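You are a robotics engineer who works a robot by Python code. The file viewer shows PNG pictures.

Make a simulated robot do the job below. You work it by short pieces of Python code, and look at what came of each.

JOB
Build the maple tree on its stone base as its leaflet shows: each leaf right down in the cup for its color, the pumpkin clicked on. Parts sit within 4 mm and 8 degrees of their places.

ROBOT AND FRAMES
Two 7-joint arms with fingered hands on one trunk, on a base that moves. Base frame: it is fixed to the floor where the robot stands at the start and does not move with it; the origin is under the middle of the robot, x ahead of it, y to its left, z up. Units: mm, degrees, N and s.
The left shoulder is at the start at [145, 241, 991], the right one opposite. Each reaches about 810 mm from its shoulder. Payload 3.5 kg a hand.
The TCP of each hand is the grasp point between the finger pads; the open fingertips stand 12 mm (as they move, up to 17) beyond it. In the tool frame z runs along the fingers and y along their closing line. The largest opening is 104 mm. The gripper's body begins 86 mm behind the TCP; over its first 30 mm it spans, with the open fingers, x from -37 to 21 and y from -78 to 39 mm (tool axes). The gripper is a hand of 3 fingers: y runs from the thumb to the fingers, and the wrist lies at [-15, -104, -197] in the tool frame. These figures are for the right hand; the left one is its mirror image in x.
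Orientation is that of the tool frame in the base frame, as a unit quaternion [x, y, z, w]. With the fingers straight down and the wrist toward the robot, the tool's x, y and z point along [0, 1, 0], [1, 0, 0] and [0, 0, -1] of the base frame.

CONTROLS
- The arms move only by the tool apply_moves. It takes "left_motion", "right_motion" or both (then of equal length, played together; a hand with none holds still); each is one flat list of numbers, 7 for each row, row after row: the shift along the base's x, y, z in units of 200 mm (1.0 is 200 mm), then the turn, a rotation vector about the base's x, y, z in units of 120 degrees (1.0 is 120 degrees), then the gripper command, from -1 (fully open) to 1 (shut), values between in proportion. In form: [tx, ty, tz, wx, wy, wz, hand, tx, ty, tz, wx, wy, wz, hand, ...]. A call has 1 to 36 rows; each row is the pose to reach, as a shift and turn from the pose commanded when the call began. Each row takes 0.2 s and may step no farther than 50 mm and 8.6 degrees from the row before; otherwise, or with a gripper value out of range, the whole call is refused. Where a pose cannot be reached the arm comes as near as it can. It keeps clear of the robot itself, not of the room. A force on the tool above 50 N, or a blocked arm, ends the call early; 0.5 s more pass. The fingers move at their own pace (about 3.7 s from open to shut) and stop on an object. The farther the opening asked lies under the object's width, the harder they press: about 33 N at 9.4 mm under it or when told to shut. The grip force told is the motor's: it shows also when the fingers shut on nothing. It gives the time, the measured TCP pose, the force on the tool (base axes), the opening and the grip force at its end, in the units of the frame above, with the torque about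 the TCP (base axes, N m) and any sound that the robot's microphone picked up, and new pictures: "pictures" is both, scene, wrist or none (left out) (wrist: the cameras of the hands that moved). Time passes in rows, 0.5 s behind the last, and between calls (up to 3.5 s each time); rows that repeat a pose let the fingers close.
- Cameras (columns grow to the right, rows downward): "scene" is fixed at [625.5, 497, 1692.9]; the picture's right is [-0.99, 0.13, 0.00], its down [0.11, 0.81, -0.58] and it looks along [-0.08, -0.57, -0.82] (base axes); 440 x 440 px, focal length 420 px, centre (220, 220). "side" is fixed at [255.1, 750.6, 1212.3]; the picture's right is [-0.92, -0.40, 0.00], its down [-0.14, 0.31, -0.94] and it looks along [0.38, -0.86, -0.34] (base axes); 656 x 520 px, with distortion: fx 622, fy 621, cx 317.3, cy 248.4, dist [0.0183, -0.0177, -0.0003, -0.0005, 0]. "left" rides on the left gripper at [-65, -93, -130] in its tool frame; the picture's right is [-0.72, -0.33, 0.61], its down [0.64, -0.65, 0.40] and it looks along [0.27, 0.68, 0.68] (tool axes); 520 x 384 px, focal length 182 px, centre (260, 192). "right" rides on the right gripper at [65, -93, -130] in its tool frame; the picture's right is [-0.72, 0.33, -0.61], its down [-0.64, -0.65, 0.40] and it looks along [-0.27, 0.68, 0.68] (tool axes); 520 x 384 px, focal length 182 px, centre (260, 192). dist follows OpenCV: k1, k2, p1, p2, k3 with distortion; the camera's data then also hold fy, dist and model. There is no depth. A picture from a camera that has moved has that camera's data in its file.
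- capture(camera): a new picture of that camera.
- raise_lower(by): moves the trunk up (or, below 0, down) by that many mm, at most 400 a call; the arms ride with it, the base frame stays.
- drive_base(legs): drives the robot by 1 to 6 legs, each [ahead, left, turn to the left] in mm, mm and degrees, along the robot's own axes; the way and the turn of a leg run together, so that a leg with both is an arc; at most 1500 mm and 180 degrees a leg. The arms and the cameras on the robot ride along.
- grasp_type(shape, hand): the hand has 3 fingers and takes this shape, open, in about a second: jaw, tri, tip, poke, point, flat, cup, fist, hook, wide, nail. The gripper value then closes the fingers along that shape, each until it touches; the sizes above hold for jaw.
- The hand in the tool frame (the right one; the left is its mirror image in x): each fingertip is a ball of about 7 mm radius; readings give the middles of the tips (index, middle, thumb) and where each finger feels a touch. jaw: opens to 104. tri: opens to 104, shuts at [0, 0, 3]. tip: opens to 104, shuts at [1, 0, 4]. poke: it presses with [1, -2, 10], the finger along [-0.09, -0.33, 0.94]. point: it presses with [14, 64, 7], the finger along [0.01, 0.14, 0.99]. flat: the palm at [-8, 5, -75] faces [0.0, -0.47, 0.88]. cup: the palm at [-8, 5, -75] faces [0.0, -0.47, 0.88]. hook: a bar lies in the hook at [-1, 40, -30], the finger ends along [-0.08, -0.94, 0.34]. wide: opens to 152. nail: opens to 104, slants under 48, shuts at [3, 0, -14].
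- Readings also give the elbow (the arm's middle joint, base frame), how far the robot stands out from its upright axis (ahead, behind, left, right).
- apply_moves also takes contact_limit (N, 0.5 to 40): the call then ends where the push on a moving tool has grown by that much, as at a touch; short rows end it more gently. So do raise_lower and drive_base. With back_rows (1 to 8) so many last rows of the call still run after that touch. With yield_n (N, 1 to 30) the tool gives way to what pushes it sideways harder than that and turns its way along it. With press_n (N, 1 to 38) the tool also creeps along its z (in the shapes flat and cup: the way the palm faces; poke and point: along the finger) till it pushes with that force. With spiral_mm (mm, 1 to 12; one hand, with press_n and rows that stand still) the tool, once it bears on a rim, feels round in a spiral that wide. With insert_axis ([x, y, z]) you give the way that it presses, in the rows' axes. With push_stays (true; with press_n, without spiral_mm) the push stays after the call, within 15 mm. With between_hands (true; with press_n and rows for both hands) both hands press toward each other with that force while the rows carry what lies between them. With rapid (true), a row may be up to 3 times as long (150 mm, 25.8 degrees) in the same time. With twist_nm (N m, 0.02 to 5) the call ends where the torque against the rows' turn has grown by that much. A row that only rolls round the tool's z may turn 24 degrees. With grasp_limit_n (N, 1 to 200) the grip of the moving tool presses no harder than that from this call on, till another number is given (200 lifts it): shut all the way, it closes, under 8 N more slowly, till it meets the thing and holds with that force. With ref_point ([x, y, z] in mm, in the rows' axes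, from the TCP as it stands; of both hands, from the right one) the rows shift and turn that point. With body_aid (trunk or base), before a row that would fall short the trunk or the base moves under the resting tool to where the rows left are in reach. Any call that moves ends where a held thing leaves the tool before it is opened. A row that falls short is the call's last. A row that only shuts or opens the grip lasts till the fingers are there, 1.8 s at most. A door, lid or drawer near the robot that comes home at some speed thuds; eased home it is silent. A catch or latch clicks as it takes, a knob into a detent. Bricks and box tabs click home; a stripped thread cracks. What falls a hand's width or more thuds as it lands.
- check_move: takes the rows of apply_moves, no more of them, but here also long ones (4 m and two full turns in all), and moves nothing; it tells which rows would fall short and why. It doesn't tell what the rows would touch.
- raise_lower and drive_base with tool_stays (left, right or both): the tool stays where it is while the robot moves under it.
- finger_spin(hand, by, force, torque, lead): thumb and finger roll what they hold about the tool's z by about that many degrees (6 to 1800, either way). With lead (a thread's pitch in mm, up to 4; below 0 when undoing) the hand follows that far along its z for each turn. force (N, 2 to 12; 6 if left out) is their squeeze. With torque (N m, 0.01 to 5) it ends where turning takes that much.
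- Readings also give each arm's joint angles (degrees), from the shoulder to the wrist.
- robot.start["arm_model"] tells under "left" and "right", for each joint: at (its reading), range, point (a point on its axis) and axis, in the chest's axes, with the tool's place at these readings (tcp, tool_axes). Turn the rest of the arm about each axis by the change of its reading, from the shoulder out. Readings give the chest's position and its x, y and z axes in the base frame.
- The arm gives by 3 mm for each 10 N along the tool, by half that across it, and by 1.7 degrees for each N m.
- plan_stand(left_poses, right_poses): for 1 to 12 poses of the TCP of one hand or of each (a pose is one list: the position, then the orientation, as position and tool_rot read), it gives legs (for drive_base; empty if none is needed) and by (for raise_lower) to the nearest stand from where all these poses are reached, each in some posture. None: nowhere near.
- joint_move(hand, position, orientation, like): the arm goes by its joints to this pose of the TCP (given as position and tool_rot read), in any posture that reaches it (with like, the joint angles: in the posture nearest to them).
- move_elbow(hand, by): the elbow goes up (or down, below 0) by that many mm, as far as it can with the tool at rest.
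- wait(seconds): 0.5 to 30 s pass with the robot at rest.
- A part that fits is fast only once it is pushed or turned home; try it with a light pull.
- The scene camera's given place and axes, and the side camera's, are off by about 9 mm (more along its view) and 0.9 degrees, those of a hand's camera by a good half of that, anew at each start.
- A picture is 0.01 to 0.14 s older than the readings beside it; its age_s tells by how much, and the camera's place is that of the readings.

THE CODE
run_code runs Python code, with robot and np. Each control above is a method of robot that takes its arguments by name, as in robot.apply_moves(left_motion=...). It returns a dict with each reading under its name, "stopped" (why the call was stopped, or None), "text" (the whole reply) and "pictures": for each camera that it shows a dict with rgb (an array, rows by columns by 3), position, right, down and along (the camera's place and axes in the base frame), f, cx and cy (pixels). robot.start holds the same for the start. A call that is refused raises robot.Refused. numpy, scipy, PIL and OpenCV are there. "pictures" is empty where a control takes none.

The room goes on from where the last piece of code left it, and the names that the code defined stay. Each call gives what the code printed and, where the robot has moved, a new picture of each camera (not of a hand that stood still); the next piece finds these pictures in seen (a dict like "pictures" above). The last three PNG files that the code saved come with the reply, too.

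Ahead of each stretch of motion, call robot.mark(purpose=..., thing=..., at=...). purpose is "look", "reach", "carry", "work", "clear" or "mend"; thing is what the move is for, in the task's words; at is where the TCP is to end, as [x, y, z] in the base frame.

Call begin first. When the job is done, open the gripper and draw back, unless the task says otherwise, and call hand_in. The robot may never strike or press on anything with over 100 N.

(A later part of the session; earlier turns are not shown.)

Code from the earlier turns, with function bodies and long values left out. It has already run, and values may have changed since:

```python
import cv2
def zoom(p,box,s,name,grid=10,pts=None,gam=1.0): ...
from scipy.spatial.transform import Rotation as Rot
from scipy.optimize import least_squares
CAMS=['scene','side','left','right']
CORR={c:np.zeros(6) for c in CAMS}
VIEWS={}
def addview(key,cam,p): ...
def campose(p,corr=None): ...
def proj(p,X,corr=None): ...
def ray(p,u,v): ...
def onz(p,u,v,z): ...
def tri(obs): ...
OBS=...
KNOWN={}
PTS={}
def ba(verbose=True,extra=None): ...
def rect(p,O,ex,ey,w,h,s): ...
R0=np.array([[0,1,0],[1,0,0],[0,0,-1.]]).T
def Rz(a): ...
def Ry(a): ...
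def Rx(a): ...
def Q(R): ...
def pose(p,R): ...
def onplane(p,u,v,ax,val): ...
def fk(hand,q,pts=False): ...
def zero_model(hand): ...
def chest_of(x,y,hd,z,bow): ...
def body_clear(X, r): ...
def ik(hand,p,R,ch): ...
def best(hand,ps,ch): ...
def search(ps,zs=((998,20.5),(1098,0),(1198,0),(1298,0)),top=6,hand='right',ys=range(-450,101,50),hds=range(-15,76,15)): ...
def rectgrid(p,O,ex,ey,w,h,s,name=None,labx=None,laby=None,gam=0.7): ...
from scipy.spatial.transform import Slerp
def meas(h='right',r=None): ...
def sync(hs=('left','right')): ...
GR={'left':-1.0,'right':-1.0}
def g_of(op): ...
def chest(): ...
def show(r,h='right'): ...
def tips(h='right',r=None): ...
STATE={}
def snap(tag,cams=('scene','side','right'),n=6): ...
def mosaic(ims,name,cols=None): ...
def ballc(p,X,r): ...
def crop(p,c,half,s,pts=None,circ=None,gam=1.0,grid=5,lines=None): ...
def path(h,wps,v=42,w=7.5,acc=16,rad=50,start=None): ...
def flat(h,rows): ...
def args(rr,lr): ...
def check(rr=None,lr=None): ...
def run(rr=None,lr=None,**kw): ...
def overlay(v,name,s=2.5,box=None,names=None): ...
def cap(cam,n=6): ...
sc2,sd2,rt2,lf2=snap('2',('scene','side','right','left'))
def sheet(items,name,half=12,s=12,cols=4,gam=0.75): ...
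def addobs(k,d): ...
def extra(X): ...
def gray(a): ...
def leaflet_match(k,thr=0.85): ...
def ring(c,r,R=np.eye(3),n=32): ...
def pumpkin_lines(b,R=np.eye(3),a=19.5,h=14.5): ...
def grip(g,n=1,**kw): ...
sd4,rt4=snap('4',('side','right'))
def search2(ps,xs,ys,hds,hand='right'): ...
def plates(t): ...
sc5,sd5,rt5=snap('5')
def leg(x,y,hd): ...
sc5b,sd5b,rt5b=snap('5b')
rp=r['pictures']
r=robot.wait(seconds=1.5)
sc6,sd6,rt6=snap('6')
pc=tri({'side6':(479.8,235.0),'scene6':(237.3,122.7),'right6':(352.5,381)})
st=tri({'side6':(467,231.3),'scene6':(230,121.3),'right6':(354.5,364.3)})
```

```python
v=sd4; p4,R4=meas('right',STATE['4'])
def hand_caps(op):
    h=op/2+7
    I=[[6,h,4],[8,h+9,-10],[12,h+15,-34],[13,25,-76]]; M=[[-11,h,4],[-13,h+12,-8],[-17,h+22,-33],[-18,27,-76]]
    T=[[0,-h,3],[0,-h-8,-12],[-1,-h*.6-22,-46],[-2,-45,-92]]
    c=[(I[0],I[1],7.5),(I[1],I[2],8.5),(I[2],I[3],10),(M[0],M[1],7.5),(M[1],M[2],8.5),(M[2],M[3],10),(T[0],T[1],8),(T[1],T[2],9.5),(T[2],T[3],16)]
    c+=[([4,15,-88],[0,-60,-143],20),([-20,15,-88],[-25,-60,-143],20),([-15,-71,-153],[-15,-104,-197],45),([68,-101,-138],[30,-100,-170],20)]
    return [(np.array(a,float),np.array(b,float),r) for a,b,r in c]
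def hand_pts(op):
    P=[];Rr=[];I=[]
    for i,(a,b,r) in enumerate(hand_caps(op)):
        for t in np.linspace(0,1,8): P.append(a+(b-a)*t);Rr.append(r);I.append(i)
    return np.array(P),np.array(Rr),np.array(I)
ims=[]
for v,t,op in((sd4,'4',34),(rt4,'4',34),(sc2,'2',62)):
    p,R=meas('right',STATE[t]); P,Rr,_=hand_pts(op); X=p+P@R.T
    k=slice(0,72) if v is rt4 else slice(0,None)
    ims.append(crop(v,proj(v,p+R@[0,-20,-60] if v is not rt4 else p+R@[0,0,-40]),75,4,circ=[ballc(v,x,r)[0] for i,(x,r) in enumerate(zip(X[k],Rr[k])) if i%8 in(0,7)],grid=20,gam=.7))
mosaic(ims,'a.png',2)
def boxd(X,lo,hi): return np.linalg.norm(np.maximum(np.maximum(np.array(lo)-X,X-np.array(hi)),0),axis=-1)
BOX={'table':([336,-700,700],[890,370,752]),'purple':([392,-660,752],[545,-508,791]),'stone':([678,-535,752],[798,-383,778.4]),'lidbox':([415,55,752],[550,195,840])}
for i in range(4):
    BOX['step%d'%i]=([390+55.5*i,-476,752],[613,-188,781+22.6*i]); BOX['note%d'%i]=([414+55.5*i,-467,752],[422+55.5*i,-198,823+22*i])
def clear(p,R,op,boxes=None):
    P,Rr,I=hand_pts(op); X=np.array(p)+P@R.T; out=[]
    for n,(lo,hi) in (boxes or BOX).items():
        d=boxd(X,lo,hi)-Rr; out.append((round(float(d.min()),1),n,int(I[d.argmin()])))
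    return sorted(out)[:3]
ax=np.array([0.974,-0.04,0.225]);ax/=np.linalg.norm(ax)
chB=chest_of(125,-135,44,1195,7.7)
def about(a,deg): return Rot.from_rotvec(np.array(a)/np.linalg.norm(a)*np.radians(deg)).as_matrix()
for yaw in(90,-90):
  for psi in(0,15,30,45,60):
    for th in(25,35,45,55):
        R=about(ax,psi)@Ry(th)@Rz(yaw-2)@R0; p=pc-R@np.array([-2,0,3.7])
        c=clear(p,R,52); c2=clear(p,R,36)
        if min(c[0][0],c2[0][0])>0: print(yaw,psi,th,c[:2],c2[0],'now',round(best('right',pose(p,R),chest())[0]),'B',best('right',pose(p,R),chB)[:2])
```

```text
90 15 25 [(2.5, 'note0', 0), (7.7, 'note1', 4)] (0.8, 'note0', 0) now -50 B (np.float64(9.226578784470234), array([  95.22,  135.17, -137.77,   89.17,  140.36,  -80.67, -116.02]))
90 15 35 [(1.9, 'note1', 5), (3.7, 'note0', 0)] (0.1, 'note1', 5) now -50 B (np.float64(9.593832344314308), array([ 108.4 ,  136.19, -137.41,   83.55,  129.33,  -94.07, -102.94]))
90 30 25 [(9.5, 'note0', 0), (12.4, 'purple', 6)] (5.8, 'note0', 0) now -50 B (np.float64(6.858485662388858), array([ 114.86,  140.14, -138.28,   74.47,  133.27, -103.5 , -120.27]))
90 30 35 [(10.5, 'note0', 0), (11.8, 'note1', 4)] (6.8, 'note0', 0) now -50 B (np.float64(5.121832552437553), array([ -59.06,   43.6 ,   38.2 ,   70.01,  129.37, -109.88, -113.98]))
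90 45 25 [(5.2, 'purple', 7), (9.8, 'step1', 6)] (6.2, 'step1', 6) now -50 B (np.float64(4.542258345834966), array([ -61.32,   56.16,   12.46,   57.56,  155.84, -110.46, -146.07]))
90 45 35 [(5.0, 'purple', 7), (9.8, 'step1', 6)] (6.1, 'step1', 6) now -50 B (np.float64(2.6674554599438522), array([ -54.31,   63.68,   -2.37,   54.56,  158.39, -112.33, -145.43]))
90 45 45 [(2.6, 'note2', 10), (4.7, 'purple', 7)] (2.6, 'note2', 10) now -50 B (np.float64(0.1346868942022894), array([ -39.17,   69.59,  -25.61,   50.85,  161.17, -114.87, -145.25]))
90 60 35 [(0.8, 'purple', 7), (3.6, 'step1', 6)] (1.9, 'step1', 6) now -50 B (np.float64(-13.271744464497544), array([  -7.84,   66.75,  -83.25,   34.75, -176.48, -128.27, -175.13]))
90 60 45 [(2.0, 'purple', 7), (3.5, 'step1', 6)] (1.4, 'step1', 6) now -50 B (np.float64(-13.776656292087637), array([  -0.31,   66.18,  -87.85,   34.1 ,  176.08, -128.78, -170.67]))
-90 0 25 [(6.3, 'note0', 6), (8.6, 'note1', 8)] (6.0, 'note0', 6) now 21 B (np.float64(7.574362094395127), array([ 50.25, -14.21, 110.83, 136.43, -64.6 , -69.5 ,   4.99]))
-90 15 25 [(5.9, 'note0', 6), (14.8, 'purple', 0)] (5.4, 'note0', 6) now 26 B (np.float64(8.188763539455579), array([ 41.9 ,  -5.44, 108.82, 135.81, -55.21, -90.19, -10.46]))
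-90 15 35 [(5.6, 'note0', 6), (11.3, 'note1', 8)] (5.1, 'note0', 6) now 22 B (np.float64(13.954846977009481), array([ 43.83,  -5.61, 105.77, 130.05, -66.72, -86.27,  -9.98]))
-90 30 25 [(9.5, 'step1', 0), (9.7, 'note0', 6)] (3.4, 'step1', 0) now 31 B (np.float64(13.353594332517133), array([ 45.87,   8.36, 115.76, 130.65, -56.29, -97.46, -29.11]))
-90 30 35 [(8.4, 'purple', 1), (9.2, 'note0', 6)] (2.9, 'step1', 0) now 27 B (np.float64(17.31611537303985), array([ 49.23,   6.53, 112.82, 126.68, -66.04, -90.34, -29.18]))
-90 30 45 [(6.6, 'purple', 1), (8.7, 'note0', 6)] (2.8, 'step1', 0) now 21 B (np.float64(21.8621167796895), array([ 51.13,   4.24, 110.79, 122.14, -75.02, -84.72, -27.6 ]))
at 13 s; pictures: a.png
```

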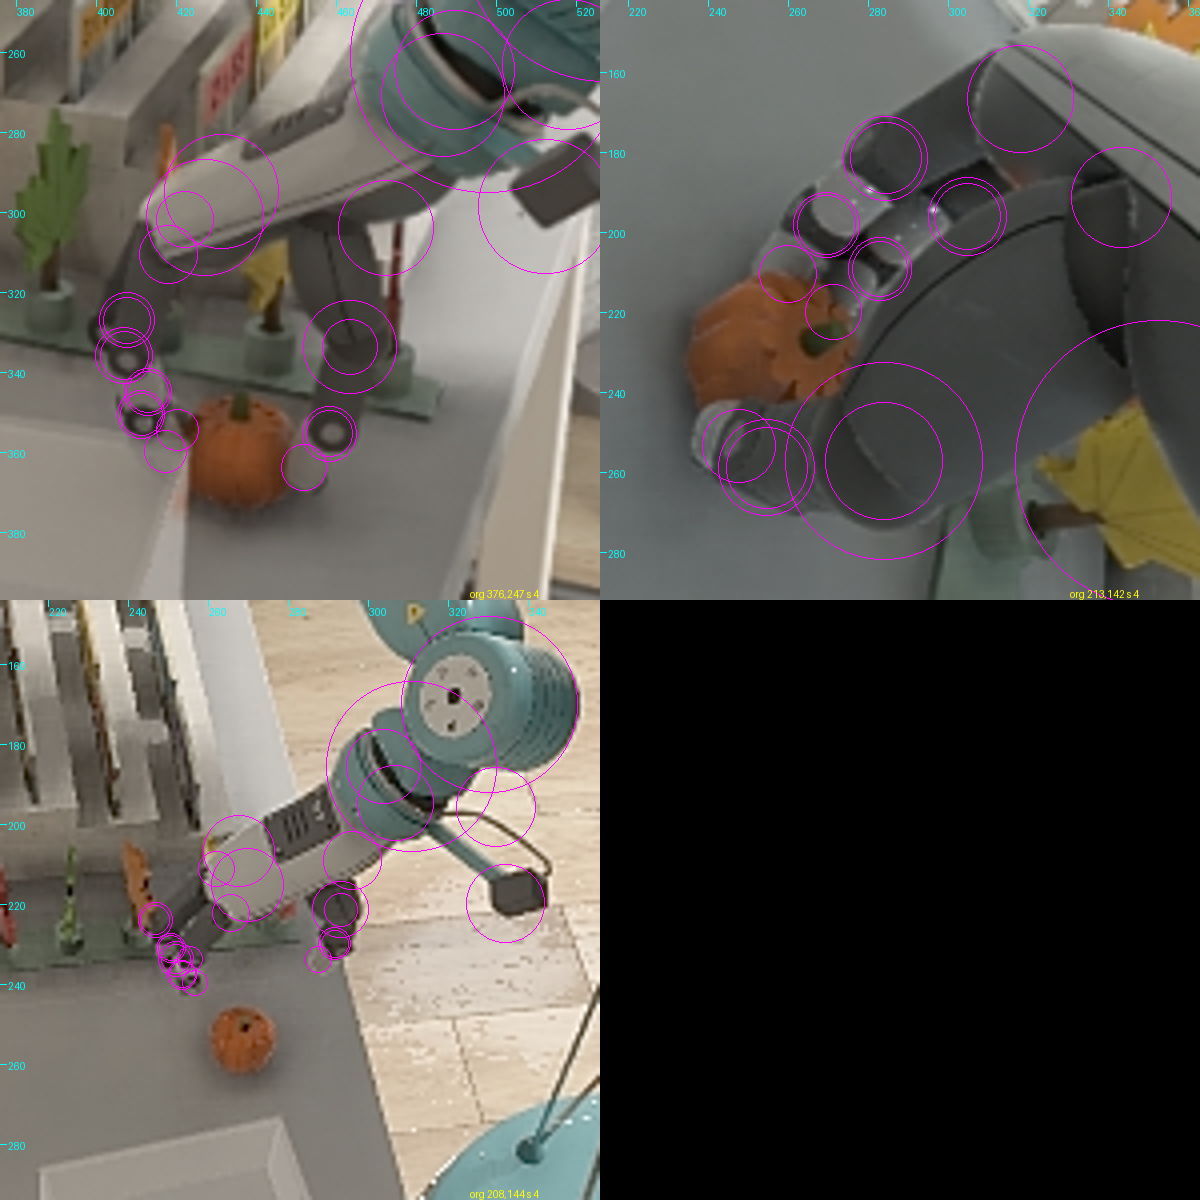

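```python
for psi in(18,22,26):
    for th in(38,42,46):
        R=about(ax,psi)@Ry(th)@Rz(-92)@R0; p=pc-R@np.array([-1.3,0,3.5])
        print(psi,th,clear(p,R,52),clear(p,R,36)[:2],np.degrees(np.arccos(-R[:,2]@ax)).round(1),(R[:,1]@ax).round(3))
RG=about(ax,22)@Ry(42)@Rz(-92)@R0; pG=pc-RG@np.array([-1.3,0,3.5])
sync(); GR['right']=g_of(54)
pre=pG-RG[:,2]*35+[0,0,25]
rr=path('right',[([480,-400,965],Slerp([0,1],Rot.from_matrix([R0,RG]))(0.8).as_matrix(),None),(pre,RG,None)],rad=60,w=7)
check(rr)
for a in rr: print(a[0],clear(a[0],a[1],54)[0])
```

```text
18 38 [(5.5, 'note0', 6), (11.2, 'note3', 12), (11.4, 'note1', 8)] [(4.6, 'note0', 6), (7.9, 'step1', 0)] 39.0 0.018
18 42 [(0.6, 'note3', 12), (5.3, 'note0', 6), (8.7, 'note1', 8)] [(0.6, 'note3', 12), (4.5, 'note0', 6)] 35.1 0.02
18 46 [(-9.9, 'note3', 12), (5.2, 'note0', 6), (6.0, 'note1', 8)] [(-9.9, 'note3', 12), (4.4, 'note0', 6)] 31.1 0.022
22 38 [(6.4, 'note0', 6), (11.9, 'purple', 0), (12.4, 'step1', 0)] [(5.1, 'note0', 6), (6.4, 'step1', 0)] 39.0 0.018
22 42 [(6.2, 'note0', 6), (7.0, 'note3', 12), (10.9, 'note1', 8)] [(4.9, 'note0', 6), (6.3, 'step1', 0)] 35.1 0.02
22 46 [(-3.3, 'note3', 12), (6.1, 'note0', 6), (8.2, 'note1', 8)] [(-3.3, 'note3', 12), (4.8, 'note0', 6)] 31.1 0.022
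26 38 [(7.6, 'note0', 6), (10.3, 'purple', 1), (10.9, 'step1', 0)] [(4.8, 'step1', 0), (5.7, 'note0', 6)] 39.0 0.018
26 42 [(7.4, 'note0', 6), (9.5, 'purple', 1), (10.9, 'step1', 0)] [(4.8, 'step1', 0), (5.6, 'note0', 6)] 35.1 0.02
26 46 [(3.1, 'note3', 12), (7.2, 'note0', 6), (8.7, 'purple', 1)] [(3.1, 'note3', 12), (4.8, 'step1', 0)] 31.1 0.022
rows 16 every row is in reach
right fingertips at the last pose, as now bent (base frame): [[462.0, -476.0, 866.0], [450.0, -480.0, 877.0], [457.0, -469.0, 875.0]]
[ 473.64 -130.12  943.08] (85.2, 'note2', 3)
[ 474.   -145.49  944.33] (76.2, 'note2', 3)
[ 474.57 -169.7   946.3 ] (68.4, 'note2', 3)
[ 475.19 -195.77  948.41] (66.2, 'note2', 0)
[ 475.8  -221.85  950.53] (66.6, 'note2', 0)
[ 476.42 -247.92  952.65] (67.3, 'note2', 0)
[ 477.03 -273.99  954.77] (68.3, 'note2', 0)
[ 477.64 -300.06  956.88] (69.6, 'note2', 0)
[ 478.26 -326.13  959.  ] (71.2, 'note2', 0)
[ 478.76 -351.98  960.61] (72.8, 'note2', 0)
[ 478.32 -375.98  958.11] (71.2, 'note2', 0)
[ 476.53 -400.36  949.56] (65.5, 'note2', 0)
[ 471.26 -431.79  925.41] (47.5, 'note2', 1)
[ 465.07 -454.87  897.36] (30.3, 'note1', 0)
[ 461.19 -469.1   879.81] (28.1, 'note1', 0)
[ 459.79 -474.23  873.48] (31.0, 'note1', 0)
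at 13 s; pictures: scene, side
```

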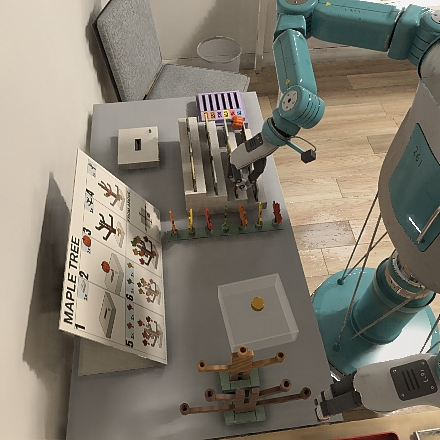

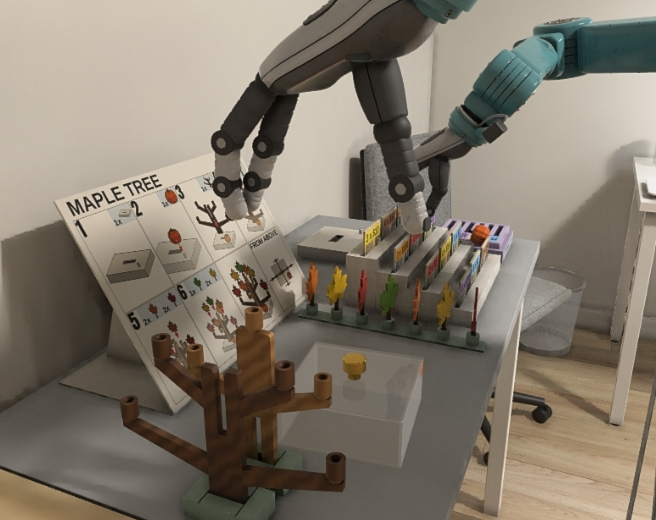

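```python
RG=about(ax,24)@Ry(40)@Rz(-92)@R0; pG=pc-RG@np.array([-1.3,0,3.5])
pre=pG-RG[:,2]*35+[0,0,22]
robot.mark(purpose='mend',thing='pumpkin',at=[float(x) for x in pG])
r=run(path('right',[([480,-400,965],Slerp([0,1],Rot.from_matrix([R0,RG]))(0.8).as_matrix(),None),(pre,RG,None)],rad=60,w=7))
sc7,sd7,rt7=snap('7')
def frame_z(a):
    a=np.array(a,float)/np.linalg.norm(a); v=np.cross([0,0,1],a); n=np.linalg.norm(v)
    return np.eye(3) if n<1e-9 else Rot.from_rotvec(v/n*np.arctan2(n,a[2])).as_matrix()
def pumpkin_lines(c,a):
    F=frame_z(a); a=F[:,2]
    return [ring(c+a*z,r,F) for z,r in((-8.5,19.7),(8.5,19.7),(14.5,13.5))]+[[c+a*14.5,c+a*23]]
overlay(rt7,'a.png')
mosaic([crop(v,proj(v,pc),h,s,lines=L,gam=.7) for L in(pumpkin_lines(pc,ax),None) for v,h,s in((rt7,28,8),(sd7,16,14),(sc7,14,16))],'b.png',3)
```

```text
t 17.0 stopped None 
  right [ 459.  -474.3  871.3] rot [-14.49  44.73 -73.72] F [0.5, -0.3, -0.1] M [0.0, 0.02, 0.04] open 53.0 grip 0.1
  q [87.4, 44.1, -100.2, 50.2, 77.0, -103.4, 72.6] elbow [298.9, -430.9, 1145.5] tips [[5.5, 33.6, 3.9], [-11.2, 34.3, 3.7], [-0.4, -36.0, 2.7]]
   right joints allow a turn about the tool's z of : [20.0, -100.0]
  err right [0.15 1.07 0.26]
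at 17 s; pictures: scene, right, side, a.png, b.png
```

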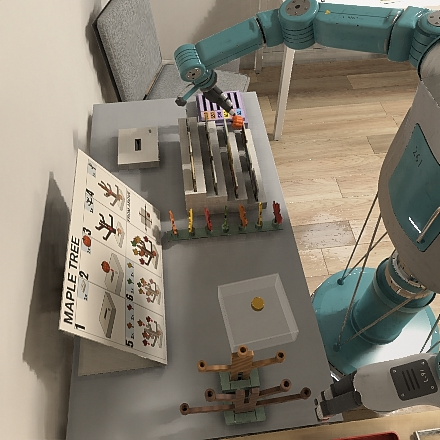

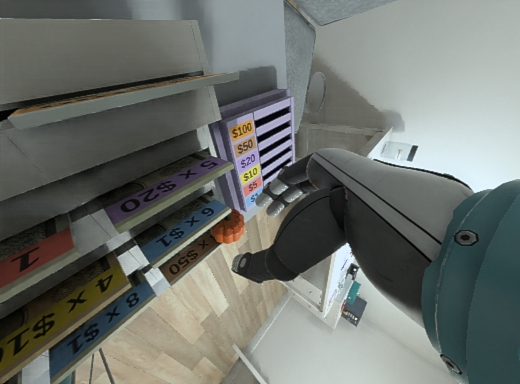

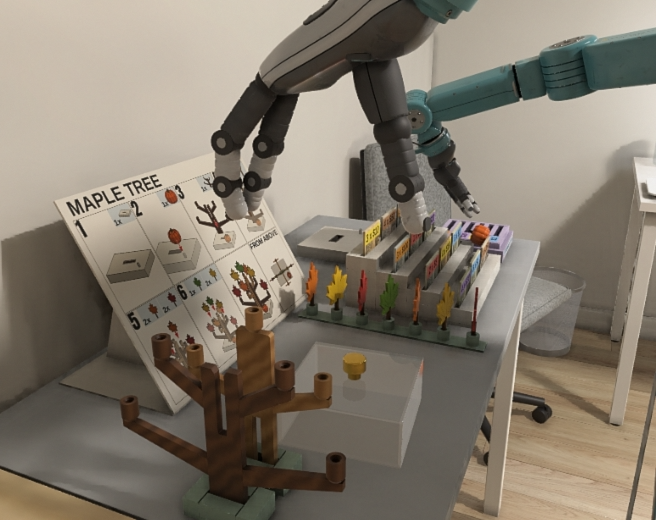

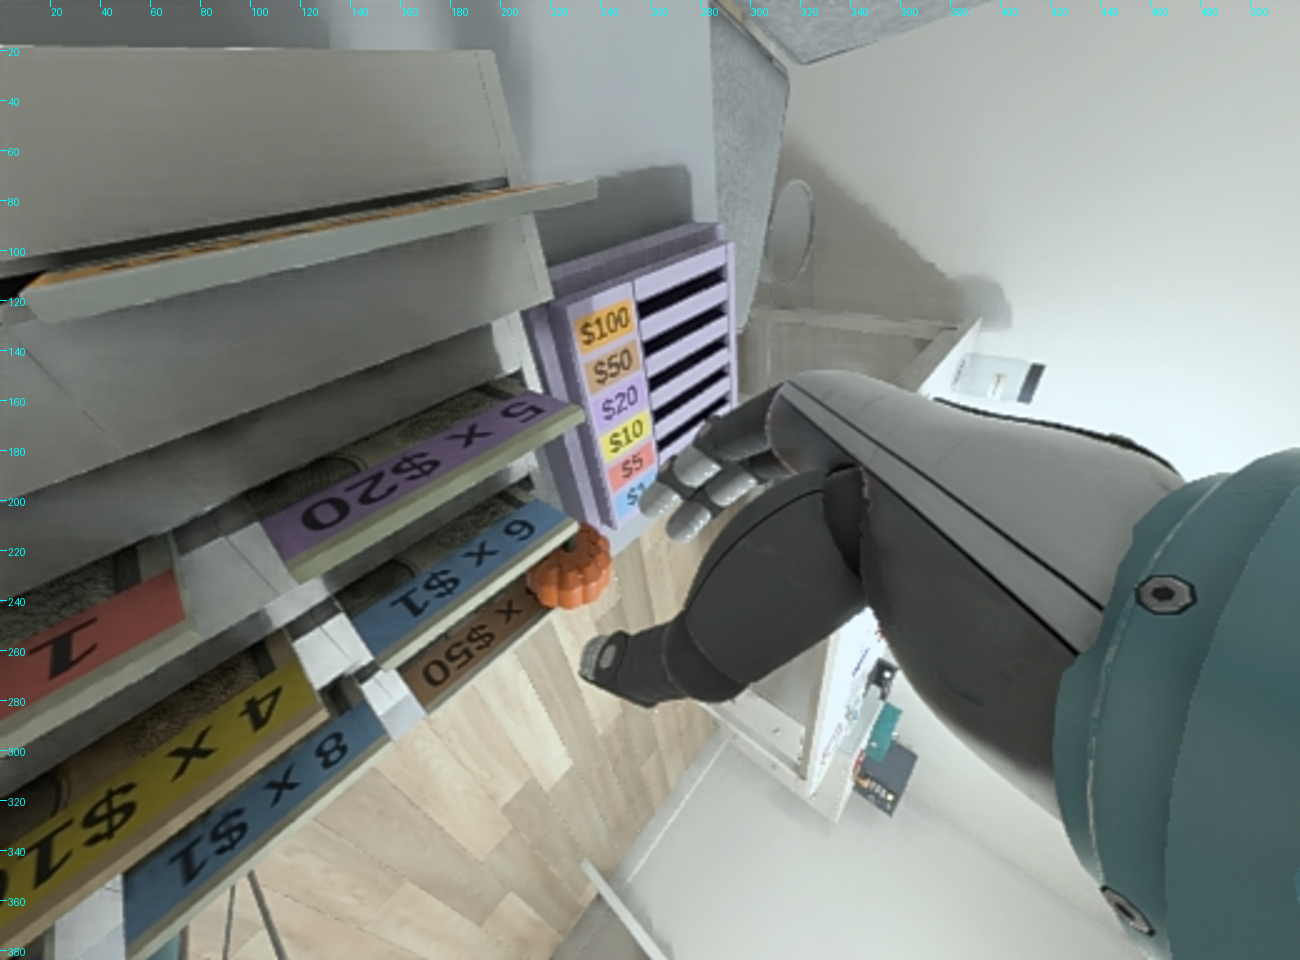

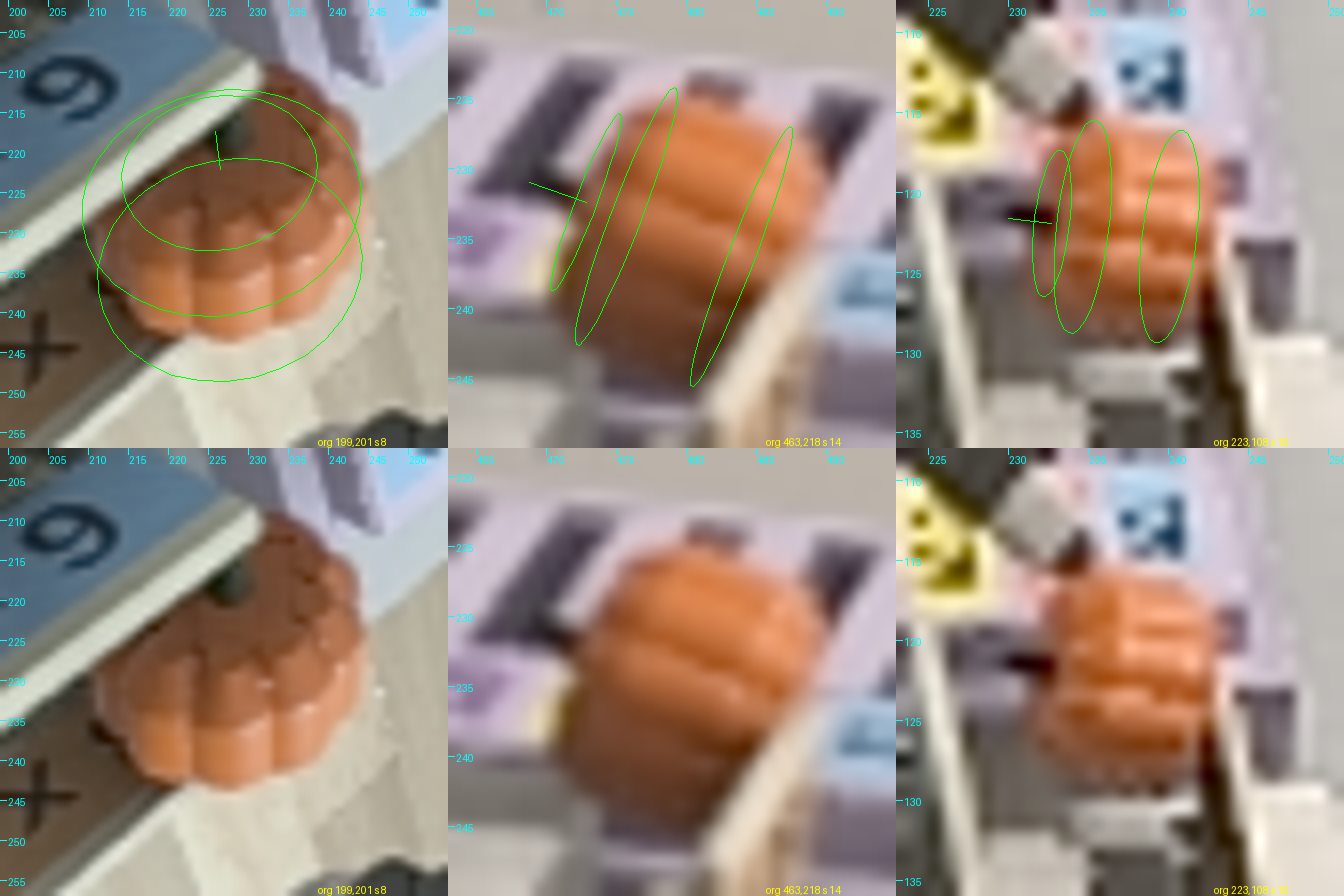

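```python
from scipy.sparse import lil_matrix
def campose(p,corr=None):
    if corr is None: corr=CORR[p['cam']]+p.get('dv',0)
    if '_R' not in p:
        R=np.array([p['right'],p['down'],p['along']]).T
        U,_,Vt=np.linalg.svd(R); p['_R']=U@Vt
    R=p['_R']
    return np.array(p['position'])+R@corr[:3], R@cv2.Rodrigues(np.radians(corr[3:]))[0]
SIG={}
def ba(verbose=True,extra=None,only=None):
    names=[n for n in OBS if len(OBS[n])>1 or n in KNOWN]
    hv=[k for k,p in VIEWS.items() if p['cam'] in('left','right') and any(k in OBS[n] for n in names)]
    n0=24+6*len(hv)
    x=np.r_[np.concatenate([CORR[c] for c in CAMS]),np.zeros(6*len(hv)),np.concatenate([KNOWN[n][0] if n in KNOWN else tri(OBS[n]) for n in names])]
    IDX={k:[i for i,n in enumerate(names) if k in OBS[n]] for k in VIEWS}; IDX={k:v for k,v in IDX.items() if v}
    UV={k:np.array([OBS[names[i]][k] for i in idx]) for k,idx in IDX.items()}
    pri=np.r_[np.concatenate([(1 if c in('scene','side') else 0.6)*np.array([5,5,8,.55,.55,.55]) for c in CAMS]),np.tile([.3,.3,.3,.08,.08,.08],len(hv))]
    for it in range(8):
        Hh=np.zeros((len(x),len(x)));g=np.zeros(len(x));det={}; X=x[n0:].reshape(-1,3)
        for k,idx in IDX.items():
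            p=VIEWS[k]; ci=6*CAMS.index(p['cam']); vi=24+6*hv.index(k) if k in hv else None
            c=x[ci:ci+6]+(x[vi:vi+6] if vi else 0); q=proj(p,X[idx],c); e=q-UV[k]
            Jc=np.stack([(proj(p,X[idx],c+1e-3*np.eye(6)[j])-q)*1e3 for j in range(6)],-1)
            Jx=np.stack([(proj(p,X[idx]+1e-3*np.eye(3)[j],c)-q)*1e3 for j in range(3)],-1)
            for m,i in enumerate(idx):
                sg=SIG.get(names[i],0.4); w=1/sg**2/np.sqrt(1+(e[m]@e[m])/(2*sg)**2)
                ii=np.r_[ci:ci+6,(np.arange(vi,vi+6) if vi else np.zeros(0,int)),n0+3*i:n0+3*i+3].astype(int)
                J=np.hstack([Jc[m]]*(2 if vi else 1)+[Jx[m]]); Hh[np.ix_(ii,ii)]+=w*J.T@J; g[ii]+=w*J.T@e[m]; det.setdefault(names[i],{})[k]=e[m]
        ii=np.arange(n0); Hh[ii,ii]+=1/pri**2; g[ii]+=x[ii]/pri**2
        for i,n in enumerate(names):
            if n in KNOWN:
                ii=np.arange(n0+3*i,n0+3*i+3); w=1/np.array(KNOWN[n][1])**2; Hh[ii,ii]+=w; g[ii]+=w*(X[i]-KNOWN[n][0])
        if extra:
            f=lambda xx:np.array(extra(dict(zip(names,xx.reshape(-1,3))))); e=f(x[n0:]); J=np.zeros((len(e),len(x)))
            for j in range(n0,len(x)):
                y=x[n0:].copy();y[j-n0]+=1e-3; J[:,j]=(f(y)-e)*1e3
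            Hh+=J.T@J; g+=J.T@e
        x=x-np.linalg.solve(Hh+1e-6*np.eye(len(x)),g)
    sd=np.sqrt(np.diag(np.linalg.inv(Hh+1e-6*np.eye(len(x))))); X=x[n0:].reshape(-1,3)
    for i,c in enumerate(CAMS): CORR[c]=x[6*i:6*i+6].copy()
    for i,k in enumerate(hv): VIEWS[k]['dv']=x[24+6*i:30+6*i].copy()
    for i,n in enumerate(names):
        PTS[n]=X[i].copy(); bad={k:tuple(np.round(e,1).tolist()) for k,e in det[n].items() if np.abs(e).max()>0.8}
        if verbose and(bad or (only and n in only)): print(n,X[i],'sd',sd[n0+3*i:n0+3+3*i],bad)
    if verbose:
        for i,c in enumerate(CAMS): print(c,CORR[c],sd[6*i:6*i+6])
        print({k:VIEWS[k]['dv'].round(2).tolist() for k in hv[-4:]})
def patch(name,c,ex,ey,ref,views,half=10,thr=0.75,s=3,m=5):
    c=np.array(c,float);ex=np.array(ex,float);ey=np.array(ey,float); Hh=half+m+4
    def im(k):
        g=np.log(rect(VIEWS[k],c-Hh*ex-Hh*ey,ex,ey,2*Hh,2*Hh,s).astype(np.float32)+10); return cv2.GaussianBlur(g,(0,0),1.2*s)
    T=im(ref)[(m+4)*s:-(m+4)*s,(m+4)*s:-(m+4)*s]; o={ref:tuple(proj(VIEWS[ref],c))}; log={}
    for k in views:
        M=cv2.matchTemplate(im(k)[4*s:-4*s,4*s:-4*s],T,cv2.TM_CCOEFF_NORMED); y,x=np.unravel_index(M.argmax(),M.shape); log[k]=round(float(M.max()),2)
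        if M.max()<thr or not(0<x<2*m*s and 0<y<2*m*s): log[k]=-log[k]; continue
        sp=lambda l,c_,r:(l-r)/(2*(l-2*c_+r))
        o[k]=tuple(proj(VIEWS[k],c+ex*((x+sp(*M[y,x-1:x+2]))/s-m)+ey*((y+sp(*M[y-1:y+2,x]))/s-m)))
    OBS[name]=o; return log
for n,q,vs in [('$50',(244.8,146.8),['scene2','right6']),('$20',(248,160.8),['scene2','right6']),('$10',(250.4,174.4),['scene2','side1']),('$5',(252.8,186.4),['scene2','side1','right0'])]:
    print(n,patch(n,onz(rt7,*q,790),[1,0,0],[0,-1,0],'right7',vs,half=13,m=9))
OBS['n3far']={'side6':(434.3,208.7),'scene6':(205.7,113.5),'right6':(373,321),'right7':(233.4,165.6)}
OBS['n2far']={'side6':(460.7,222),'scene6':(224.7,118.8),'right6':(363,355),'right7':(231.5,210)}
SIG['n3far']=SIG['n2far']=0.9
ba(True,extra,only=['$5','$20','n2far','slot','pegtop','pstem'])
ims=[]
for t in('3','7'):
    v=VIEWS['right'+t];T=tips('right',STATE[t]); print(proj(v,T))
    for c in (T[:2].mean(0),T[2]): ims.append(crop(v,proj(v,c),20,12,circ=ballc(v,T,7),gam=.7))
for v in(sd7,sc7): ims.append(crop(v,proj(v,T.mean(0)),15,16,circ=ballc(v,T,7),gam=.7)); print(proj(v,T))
mosaic(ims,'a.png',2)
```

```text
$50 {'scene2': 0.84, 'right6': -0.72}
$20 {'scene2': 0.79, 'right6': 0.86}
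$10 {'scene2': 0.81, 'side1': 0.87}
$5 {'scene2': 0.85, 'side1': 0.86, 'right0': 0.96}
slot [ 738.71 -461.1   776.8 ] sd [1.01 1.32 1.11] {}
pegtop [ 698.56 -505.46  790.65] sd [1.15 1.9  1.43] {}
pstem [420.77 -35.64 788.16] sd [0.57 0.62 0.68] {'side0': (-0.1, 1.1)}
lfBL [694.35 203.98 754.9 ] sd [0.75 0.83 0.79] {'right2': (0.9, 0.2)}
$20 [ 478.73 -543.45  792.28] sd [0.9  1.44 1.47] {}
$5 [ 435.82 -543.43  791.59] sd [0.81 0.96 1.  ] {}
n2far [ 472.07 -468.43  842.68] sd [1.07 1.21 1.31] {'scene6': (-0.1, -0.8)}
scene [ 9.27 -3.08  9.39 -0.02 -0.03  0.01] [1.28 1.06 1.18 0.07 0.08 0.08]
side [-3.94  0.25  4.57  0.25  0.33  0.46] [0.77 0.8  1.13 0.06 0.06 0.07]
left [10.38  1.44 -4.15  0.61 -0.09  0.11] [0.86 0.84 0.64 0.09 0.11 0.08]
right [ 1.8  -1.35 -5.45  0.15 -0.52  0.5 ] [0.57 0.63 0.53 0.1  0.08 0.07]
{'left2': [-0.07, 0.1, -0.01, 0.01, -0.05, 0.01], 'right3': [0.26, 0.26, -0.05, -0.07, 0.04, 0.03], 'right6': [-0.15, -0.03, -0.01, 0.03, -0.08, -0.0], 'right7': [0.09, 0.12, 0.02, -0.04, 0.03, -0.0]}
[[262.33 202.42]
 [273.25 210.76]
 [241.84 263.72]]
[[262.97 201.57]
 [274.14 210.38]
 [242.64 263.36]]
[[469.   213.65]
 [476.05 209.11]
 [468.75 207.27]]
[[226.   107.5 ]
 [229.91 103.36]
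 [232.21 112.98]]
at 17 s; pictures: a.png
```

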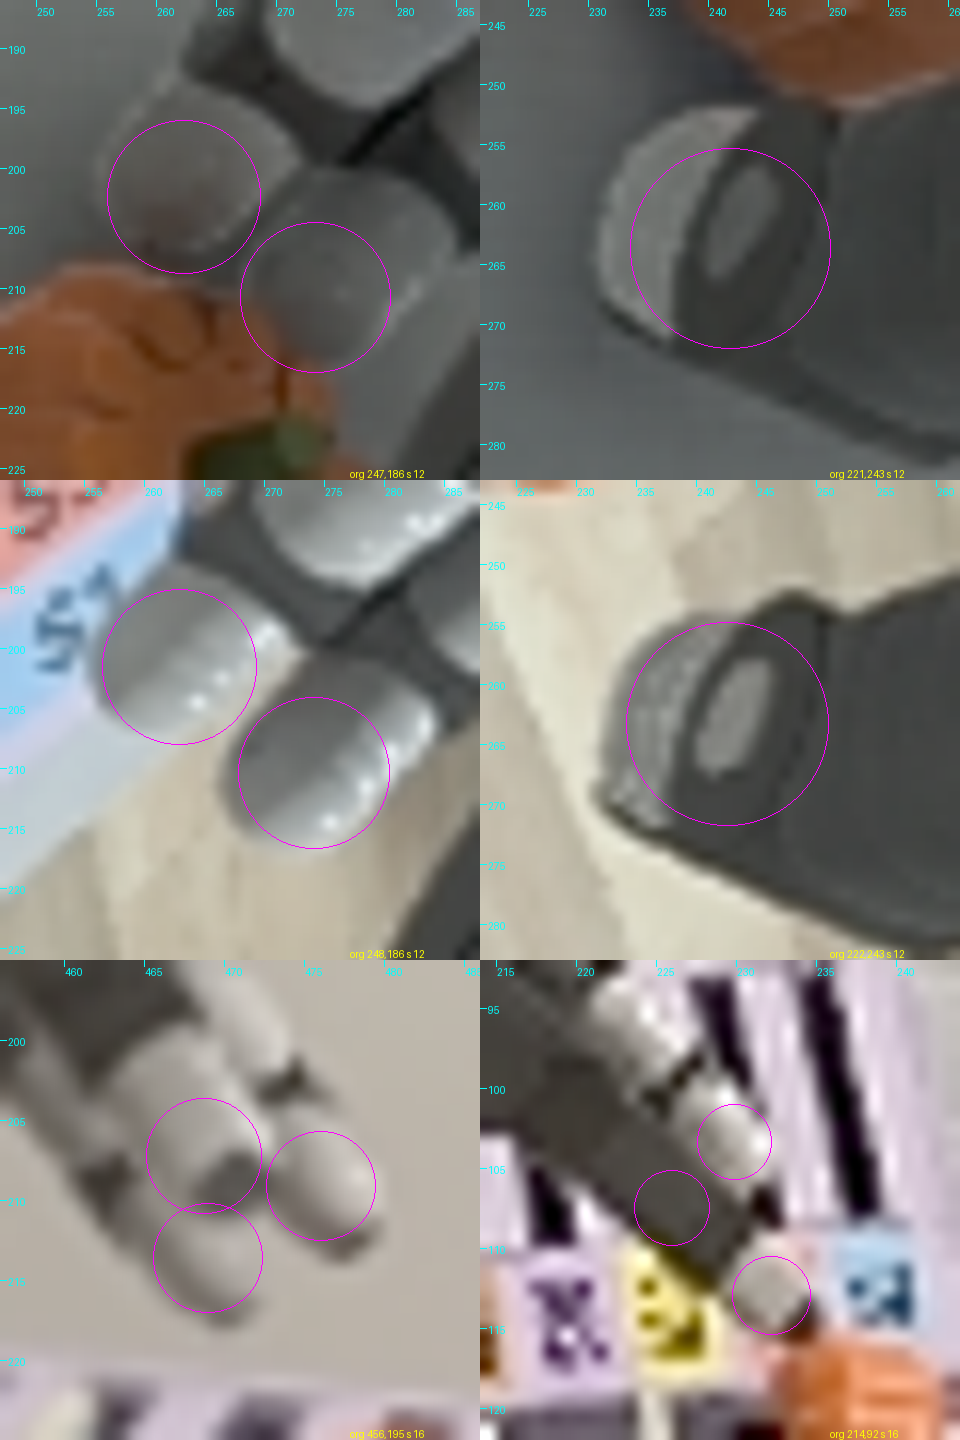

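```python
T=tips('right',STATE['7'])
for n,X,o in [('t7i',T[0],{'right7':(262.0,201.6),'side7':(469.1,213.8)}),('t7m',T[1],{'right7':(273.0,210.6),'side7':(476.0,209.1),'scene7':(229.9,103.4)}),('t7t',T[2],{'right7':(240.5,262.7)})]:
    OBS[n]=o; KNOWN[n]=(X,0.7)
ba(True,extra,only=['slot','pegtop'])
pc=tri({'side7':(480.1,235.0),'scene7':(237.4,122.5),'right7':(227.9,226.3)}); print(pc,[proj(v,pc) for v in(sd7,sc7,rt7,rt6)])
def f(x):
    c=x[:3];a=np.array([1,x[3],x[4]]);a/=np.linalg.norm(a)
    return np.r_[proj(sd7,c)-(480.1,235),proj(sc7,c)-(237.4,122.5),proj(rt7,c)-(227.9,226.3),proj(rt7,c+a*13.5)-(227.7,217.3),(proj(rt6,c+a*22.5)-(354.7,364))*.5,(proj(sc7,c+a*19)-(231,121.3))*[.2,1],(proj(sd7,c+a*19)-(470.7,230.8))*[.2,.6]]
s=least_squares(f,np.r_[pc,0,.25]); print(s.x,s.fun); pc=s.x[:3]; ax=np.array([1,*s.x[3:]]);ax/=np.linalg.norm(ax); print(ax,np.degrees(np.arcsin(ax[2])))
def pumpkin_lines(c,a):
    F=frame_z(a); a=F[:,2]
    return [ring(c+a*z,r,F) for z,r in((-8.5,19.3),(8.5,19.3),(14,13.5))]+[[c+a*14,c+a*22.5]]
mosaic([crop(v,proj(v,pc),h,s,lines=pumpkin_lines(pc,ax),gam=.7) for v,h,s in((rt7,28,10),(sd7,16,17.5),(sc7,14,20),(rt6,20,14))],'b.png',2)
```

```text
slot [ 738.64 -461.58  777.03] sd [0.92 1.27 1.01] {}
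pegtop [ 698.48 -505.98  790.89] sd [1.06 1.86 1.36] {}
pstem [420.78 -36.04 788.48] sd [0.5  0.55 0.64] {'side0': (-0.1, 1.0)}
lfBL [694.34 203.55 754.98] sd [0.72 0.76 0.77] {'right2': (0.9, 0.2)}
n2far [ 471.94 -468.93  843.19] sd [0.99 1.13 1.23] {'scene6': (-0.1, -0.9)}
scene [ 9.18 -2.77  9.68  0.02 -0.03  0.02] [1.21 1.02 1.15 0.06 0.08 0.07]
side [-4.08  0.32  5.04  0.26  0.34  0.45] [0.71 0.75 1.07 0.05 0.05 0.07]
left [10.39  1.16 -4.18  0.61 -0.06  0.11] [0.86 0.82 0.63 0.09 0.11 0.08]
right [ 2.43 -1.41 -5.58  0.11 -0.53  0.47] [0.47 0.54 0.51 0.1  0.08 0.07]
{'left2': [-0.07, 0.09, 0.0, 0.01, -0.05, 0.01], 'right3': [0.22, 0.29, -0.06, -0.08, 0.04, 0.03], 'right6': [-0.17, -0.03, -0.01, 0.02, -0.09, -0.01], 'right7': [0.26, 0.11, -0.01, -0.03, 0.05, -0.02]}
[ 432.53 -470.31  820.15] [array([480.1 , 235.13]), array([237.38, 122.33]), array([227.67, 226.4 ]), array([351.59, 380.68])]
[ 433.41 -470.35  820.73   -0.19    0.14] [-0.42 -0.21 -0.31 -0.3  -0.07 -0.22  0.02  0.32  0.    0.65 -0.02  0.    0.02  0.71]
[ 0.97 -0.19  0.14] 7.961042302993106
at 17 s; pictures: b.png
```

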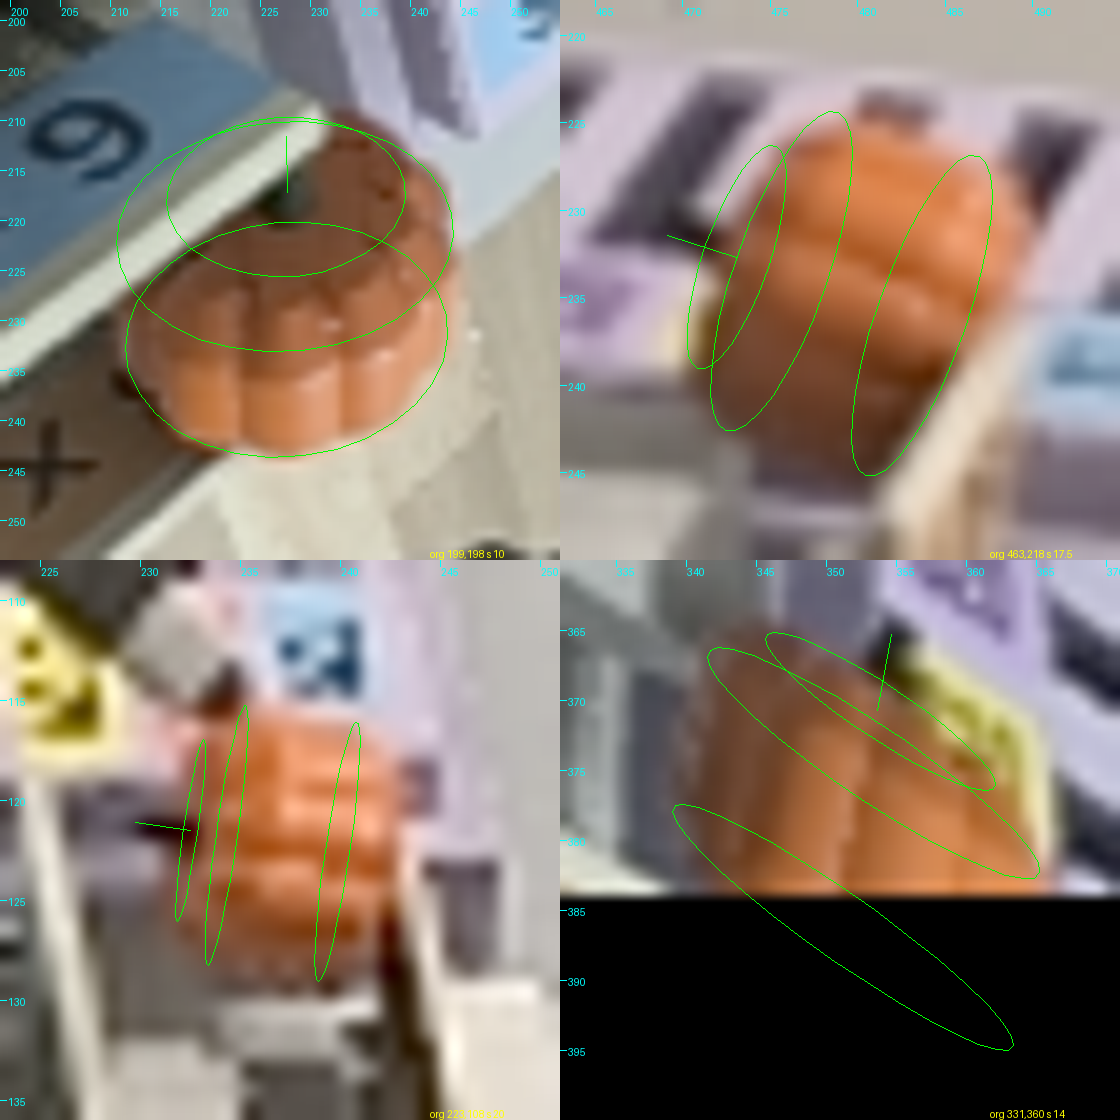

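```python
def ang(v,X,a): d=proj(v,X-a*5)-proj(v,X+a*5); return np.degrees(np.arctan2(d[1],d[0]))
def f2(x):
    c=x[:3];a=np.array([1,x[3],x[4]]);a/=np.linalg.norm(a)
    return np.r_[f(x),(ang(sd7,c,a)-23)/5,(ang(sc7,c,a)-4.5)/6,(ang(rt7,c,a)-90.5)/5]
s=least_squares(f2,np.r_[pc,0,.25]); print(s.x,s.fun); pc=s.x[:3]; ax=np.array([1,*s.x[3:]]);ax/=np.linalg.norm(ax); print(ax,np.degrees(np.arcsin(ax[2])))
for i in range(4): BOX['note%d'%i]=([414+55.5*i,-470,752],[422+55.5*i,-198,822+22*i]); BOX['step%d'%i]=([390+55.5*i,-478,752],[613,-188,780+22.6*i])
def graspR(psi,beta):
    y=np.cross(ax,[0,0,1]);y/=np.linalg.norm(y); y=about(ax,psi)@y; u=np.cross(y,ax)
    z=-(np.cos(np.radians(beta))*ax+np.sin(np.radians(beta))*u); return np.array([np.cross(y,z),y,z]).T
for psi in(12,18,24):
    for beta in(26,30,34,38):
        R=graspR(psi,beta); p=pc+ax-R@np.array([-1.3,0,3.5]); print(psi,beta,clear(p,R,54),clear(p,R,38)[:2],np.degrees(Rot.from_matrix(R@RG.T).magnitude()).round(1))
```

```text
[ 433.43 -470.52  820.44   -0.17    0.19] [-0.43 -0.09 -0.32 -0.26 -0.12 -0.42  0.05  0.52  0.11  0.66 -0.02 -0.06  0.02  0.59 -0.72  0.78 -0.14]
[ 0.97 -0.16  0.18] 10.444187845384477
12 26 [(-8.8, 'note3', 12), (-3.9, 'note1', 7), (1.8, 'step3', 12)] [(-8.8, 'note3', 12), (-4.6, 'note1', 7)] 18.9
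12 30 [(-11.7, 'note3', 12), (-1.6, 'note1', 7), (9.3, 'note2', 9)] [(-11.7, 'note3', 12), (-2.2, 'note1', 7)] 16.7
12 34 [(-14.3, 'note3', 12), (0.6, 'note1', 7), (10.4, 'purple', 0)] [(-14.3, 'note3', 12), (0.2, 'note1', 7)] 15.4
12 38 [(-7.5, 'note3', 12), (2.7, 'note1', 7), (10.6, 'note0', 6)] [(-7.5, 'note3', 12), (2.6, 'note1', 7)] 15.0
18 26 [(-11.1, 'note3', 12), (-0.3, 'note1', 7), (7.2, 'note2', 9)] [(-11.1, 'note3', 12), (-1.4, 'note1', 7)] 15.3
18 30 [(-13.6, 'note3', 12), (1.8, 'note1', 7), (7.6, 'purple', 0)] [(-13.6, 'note3', 12), (0.9, 'note1', 7)] 12.7
18 34 [(-7.8, 'note3', 12), (3.8, 'note1', 7), (7.9, 'purple', 0)] [(-7.8, 'note3', 12), (3.1, 'note1', 7)] 11.0
18 38 [(1.7, 'note3', 12), (5.9, 'note1', 7), (8.1, 'purple', 0)] [(1.7, 'note3', 12), (5.2, 'note1', 7)] 10.6
24 26 [(-13.3, 'note3', 12), (3.1, 'note1', 7), (4.5, 'purple', 0)] [(-13.3, 'note3', 12), (1.6, 'note1', 7)] 13.6
24 30 [(-8.2, 'note3', 12), (5.1, 'note1', 7), (5.1, 'purple', 0)] [(-8.2, 'note3', 12), (3.6, 'note1', 7)] 10.7
24 34 [(0.8, 'note3', 12), (5.5, 'purple', 0), (7.1, 'note1', 7)] [(0.8, 'note3', 12), (5.6, 'note1', 7)] 8.9
24 38 [(5.9, 'purple', 0), (9.1, 'note1', 7), (10.2, 'note3', 12)] [(7.7, 'note1', 7), (9.5, 'step1', 0)] 8.6
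at 17 s; pictures: none, as the robot has not moved
```

```python
BOX['purple']=([392,-660,752],[545,-521,791]); BOX['purple2']=([385,-670,752],[552,-510,776])
RG=graspR(25,39); pG=pc+0.7*ax-RG@np.array([-1.3,0,3.5]); print(pG,clear(pG,RG,52))
mid=pG-RG[:,2]*22+[0,0,8]
rr=path('right',[(mid,RG,None),(pG+[0,-0.5,0.3],RG,None)],v=12,w=3,acc=6,rad=12)
print(min(clear(a[0],a[1],54)[0] for a in rr)); check(rr)
robot.mark(purpose='mend',thing='pumpkin',at=[float(x) for x in pG])
r=run(rr,contact_limit=4)
sc8,sd8,rt8=snap('8')
mosaic([crop(v,proj(v,pc),h,s,lines=pumpkin_lines(pc,ax),circ=ballc(v,tips(),7),gam=.7) for v,h,s in((rt8,44,7),(sd8,20,15),(sc8,20,15))],'b.png',2)
p,R=meas(); print((pc-p)@R,ax@R)
```

```text
[ 437.27 -471.67  822.27] [(10.0, 'note1', 7), (10.1, 'purple', 1), (11.8, 'note0', 6)]
(9.4, 'purple', 1)
rows 8 every row is in reach
right fingertips at the last pose, as now bent (base frame): [[437.0, -500.0, 802.0], [423.0, -503.0, 812.0], [437.0, -438.0, 836.0]]
t 19.8 stopped None 
  right [ 437.6 -471.1  823.7] rot [ -9.93  48.94 -80.84] F [0.5, 0.2, 0.7] M [-0.05, 0.0, -0.01] open 53.0 grip 0.1
  q [81.2, 43.1, -99.9, 43.7, 82.7, -99.6, 75.6] elbow [298.1, -427.4, 1122.5] tips [[5.5, 33.6, 3.9], [-11.2, 34.3, 3.7], [-0.4, -36.0, 2.7]]
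   right joints allow a turn about the tool's z of : [10.0, -100.0]
  err right [0.33 1.07 1.13]
[-1.28  1.15  5.04] [ 0.63 -0.   -0.78]
at 20 s; pictures: scene, right, side, b.png
```

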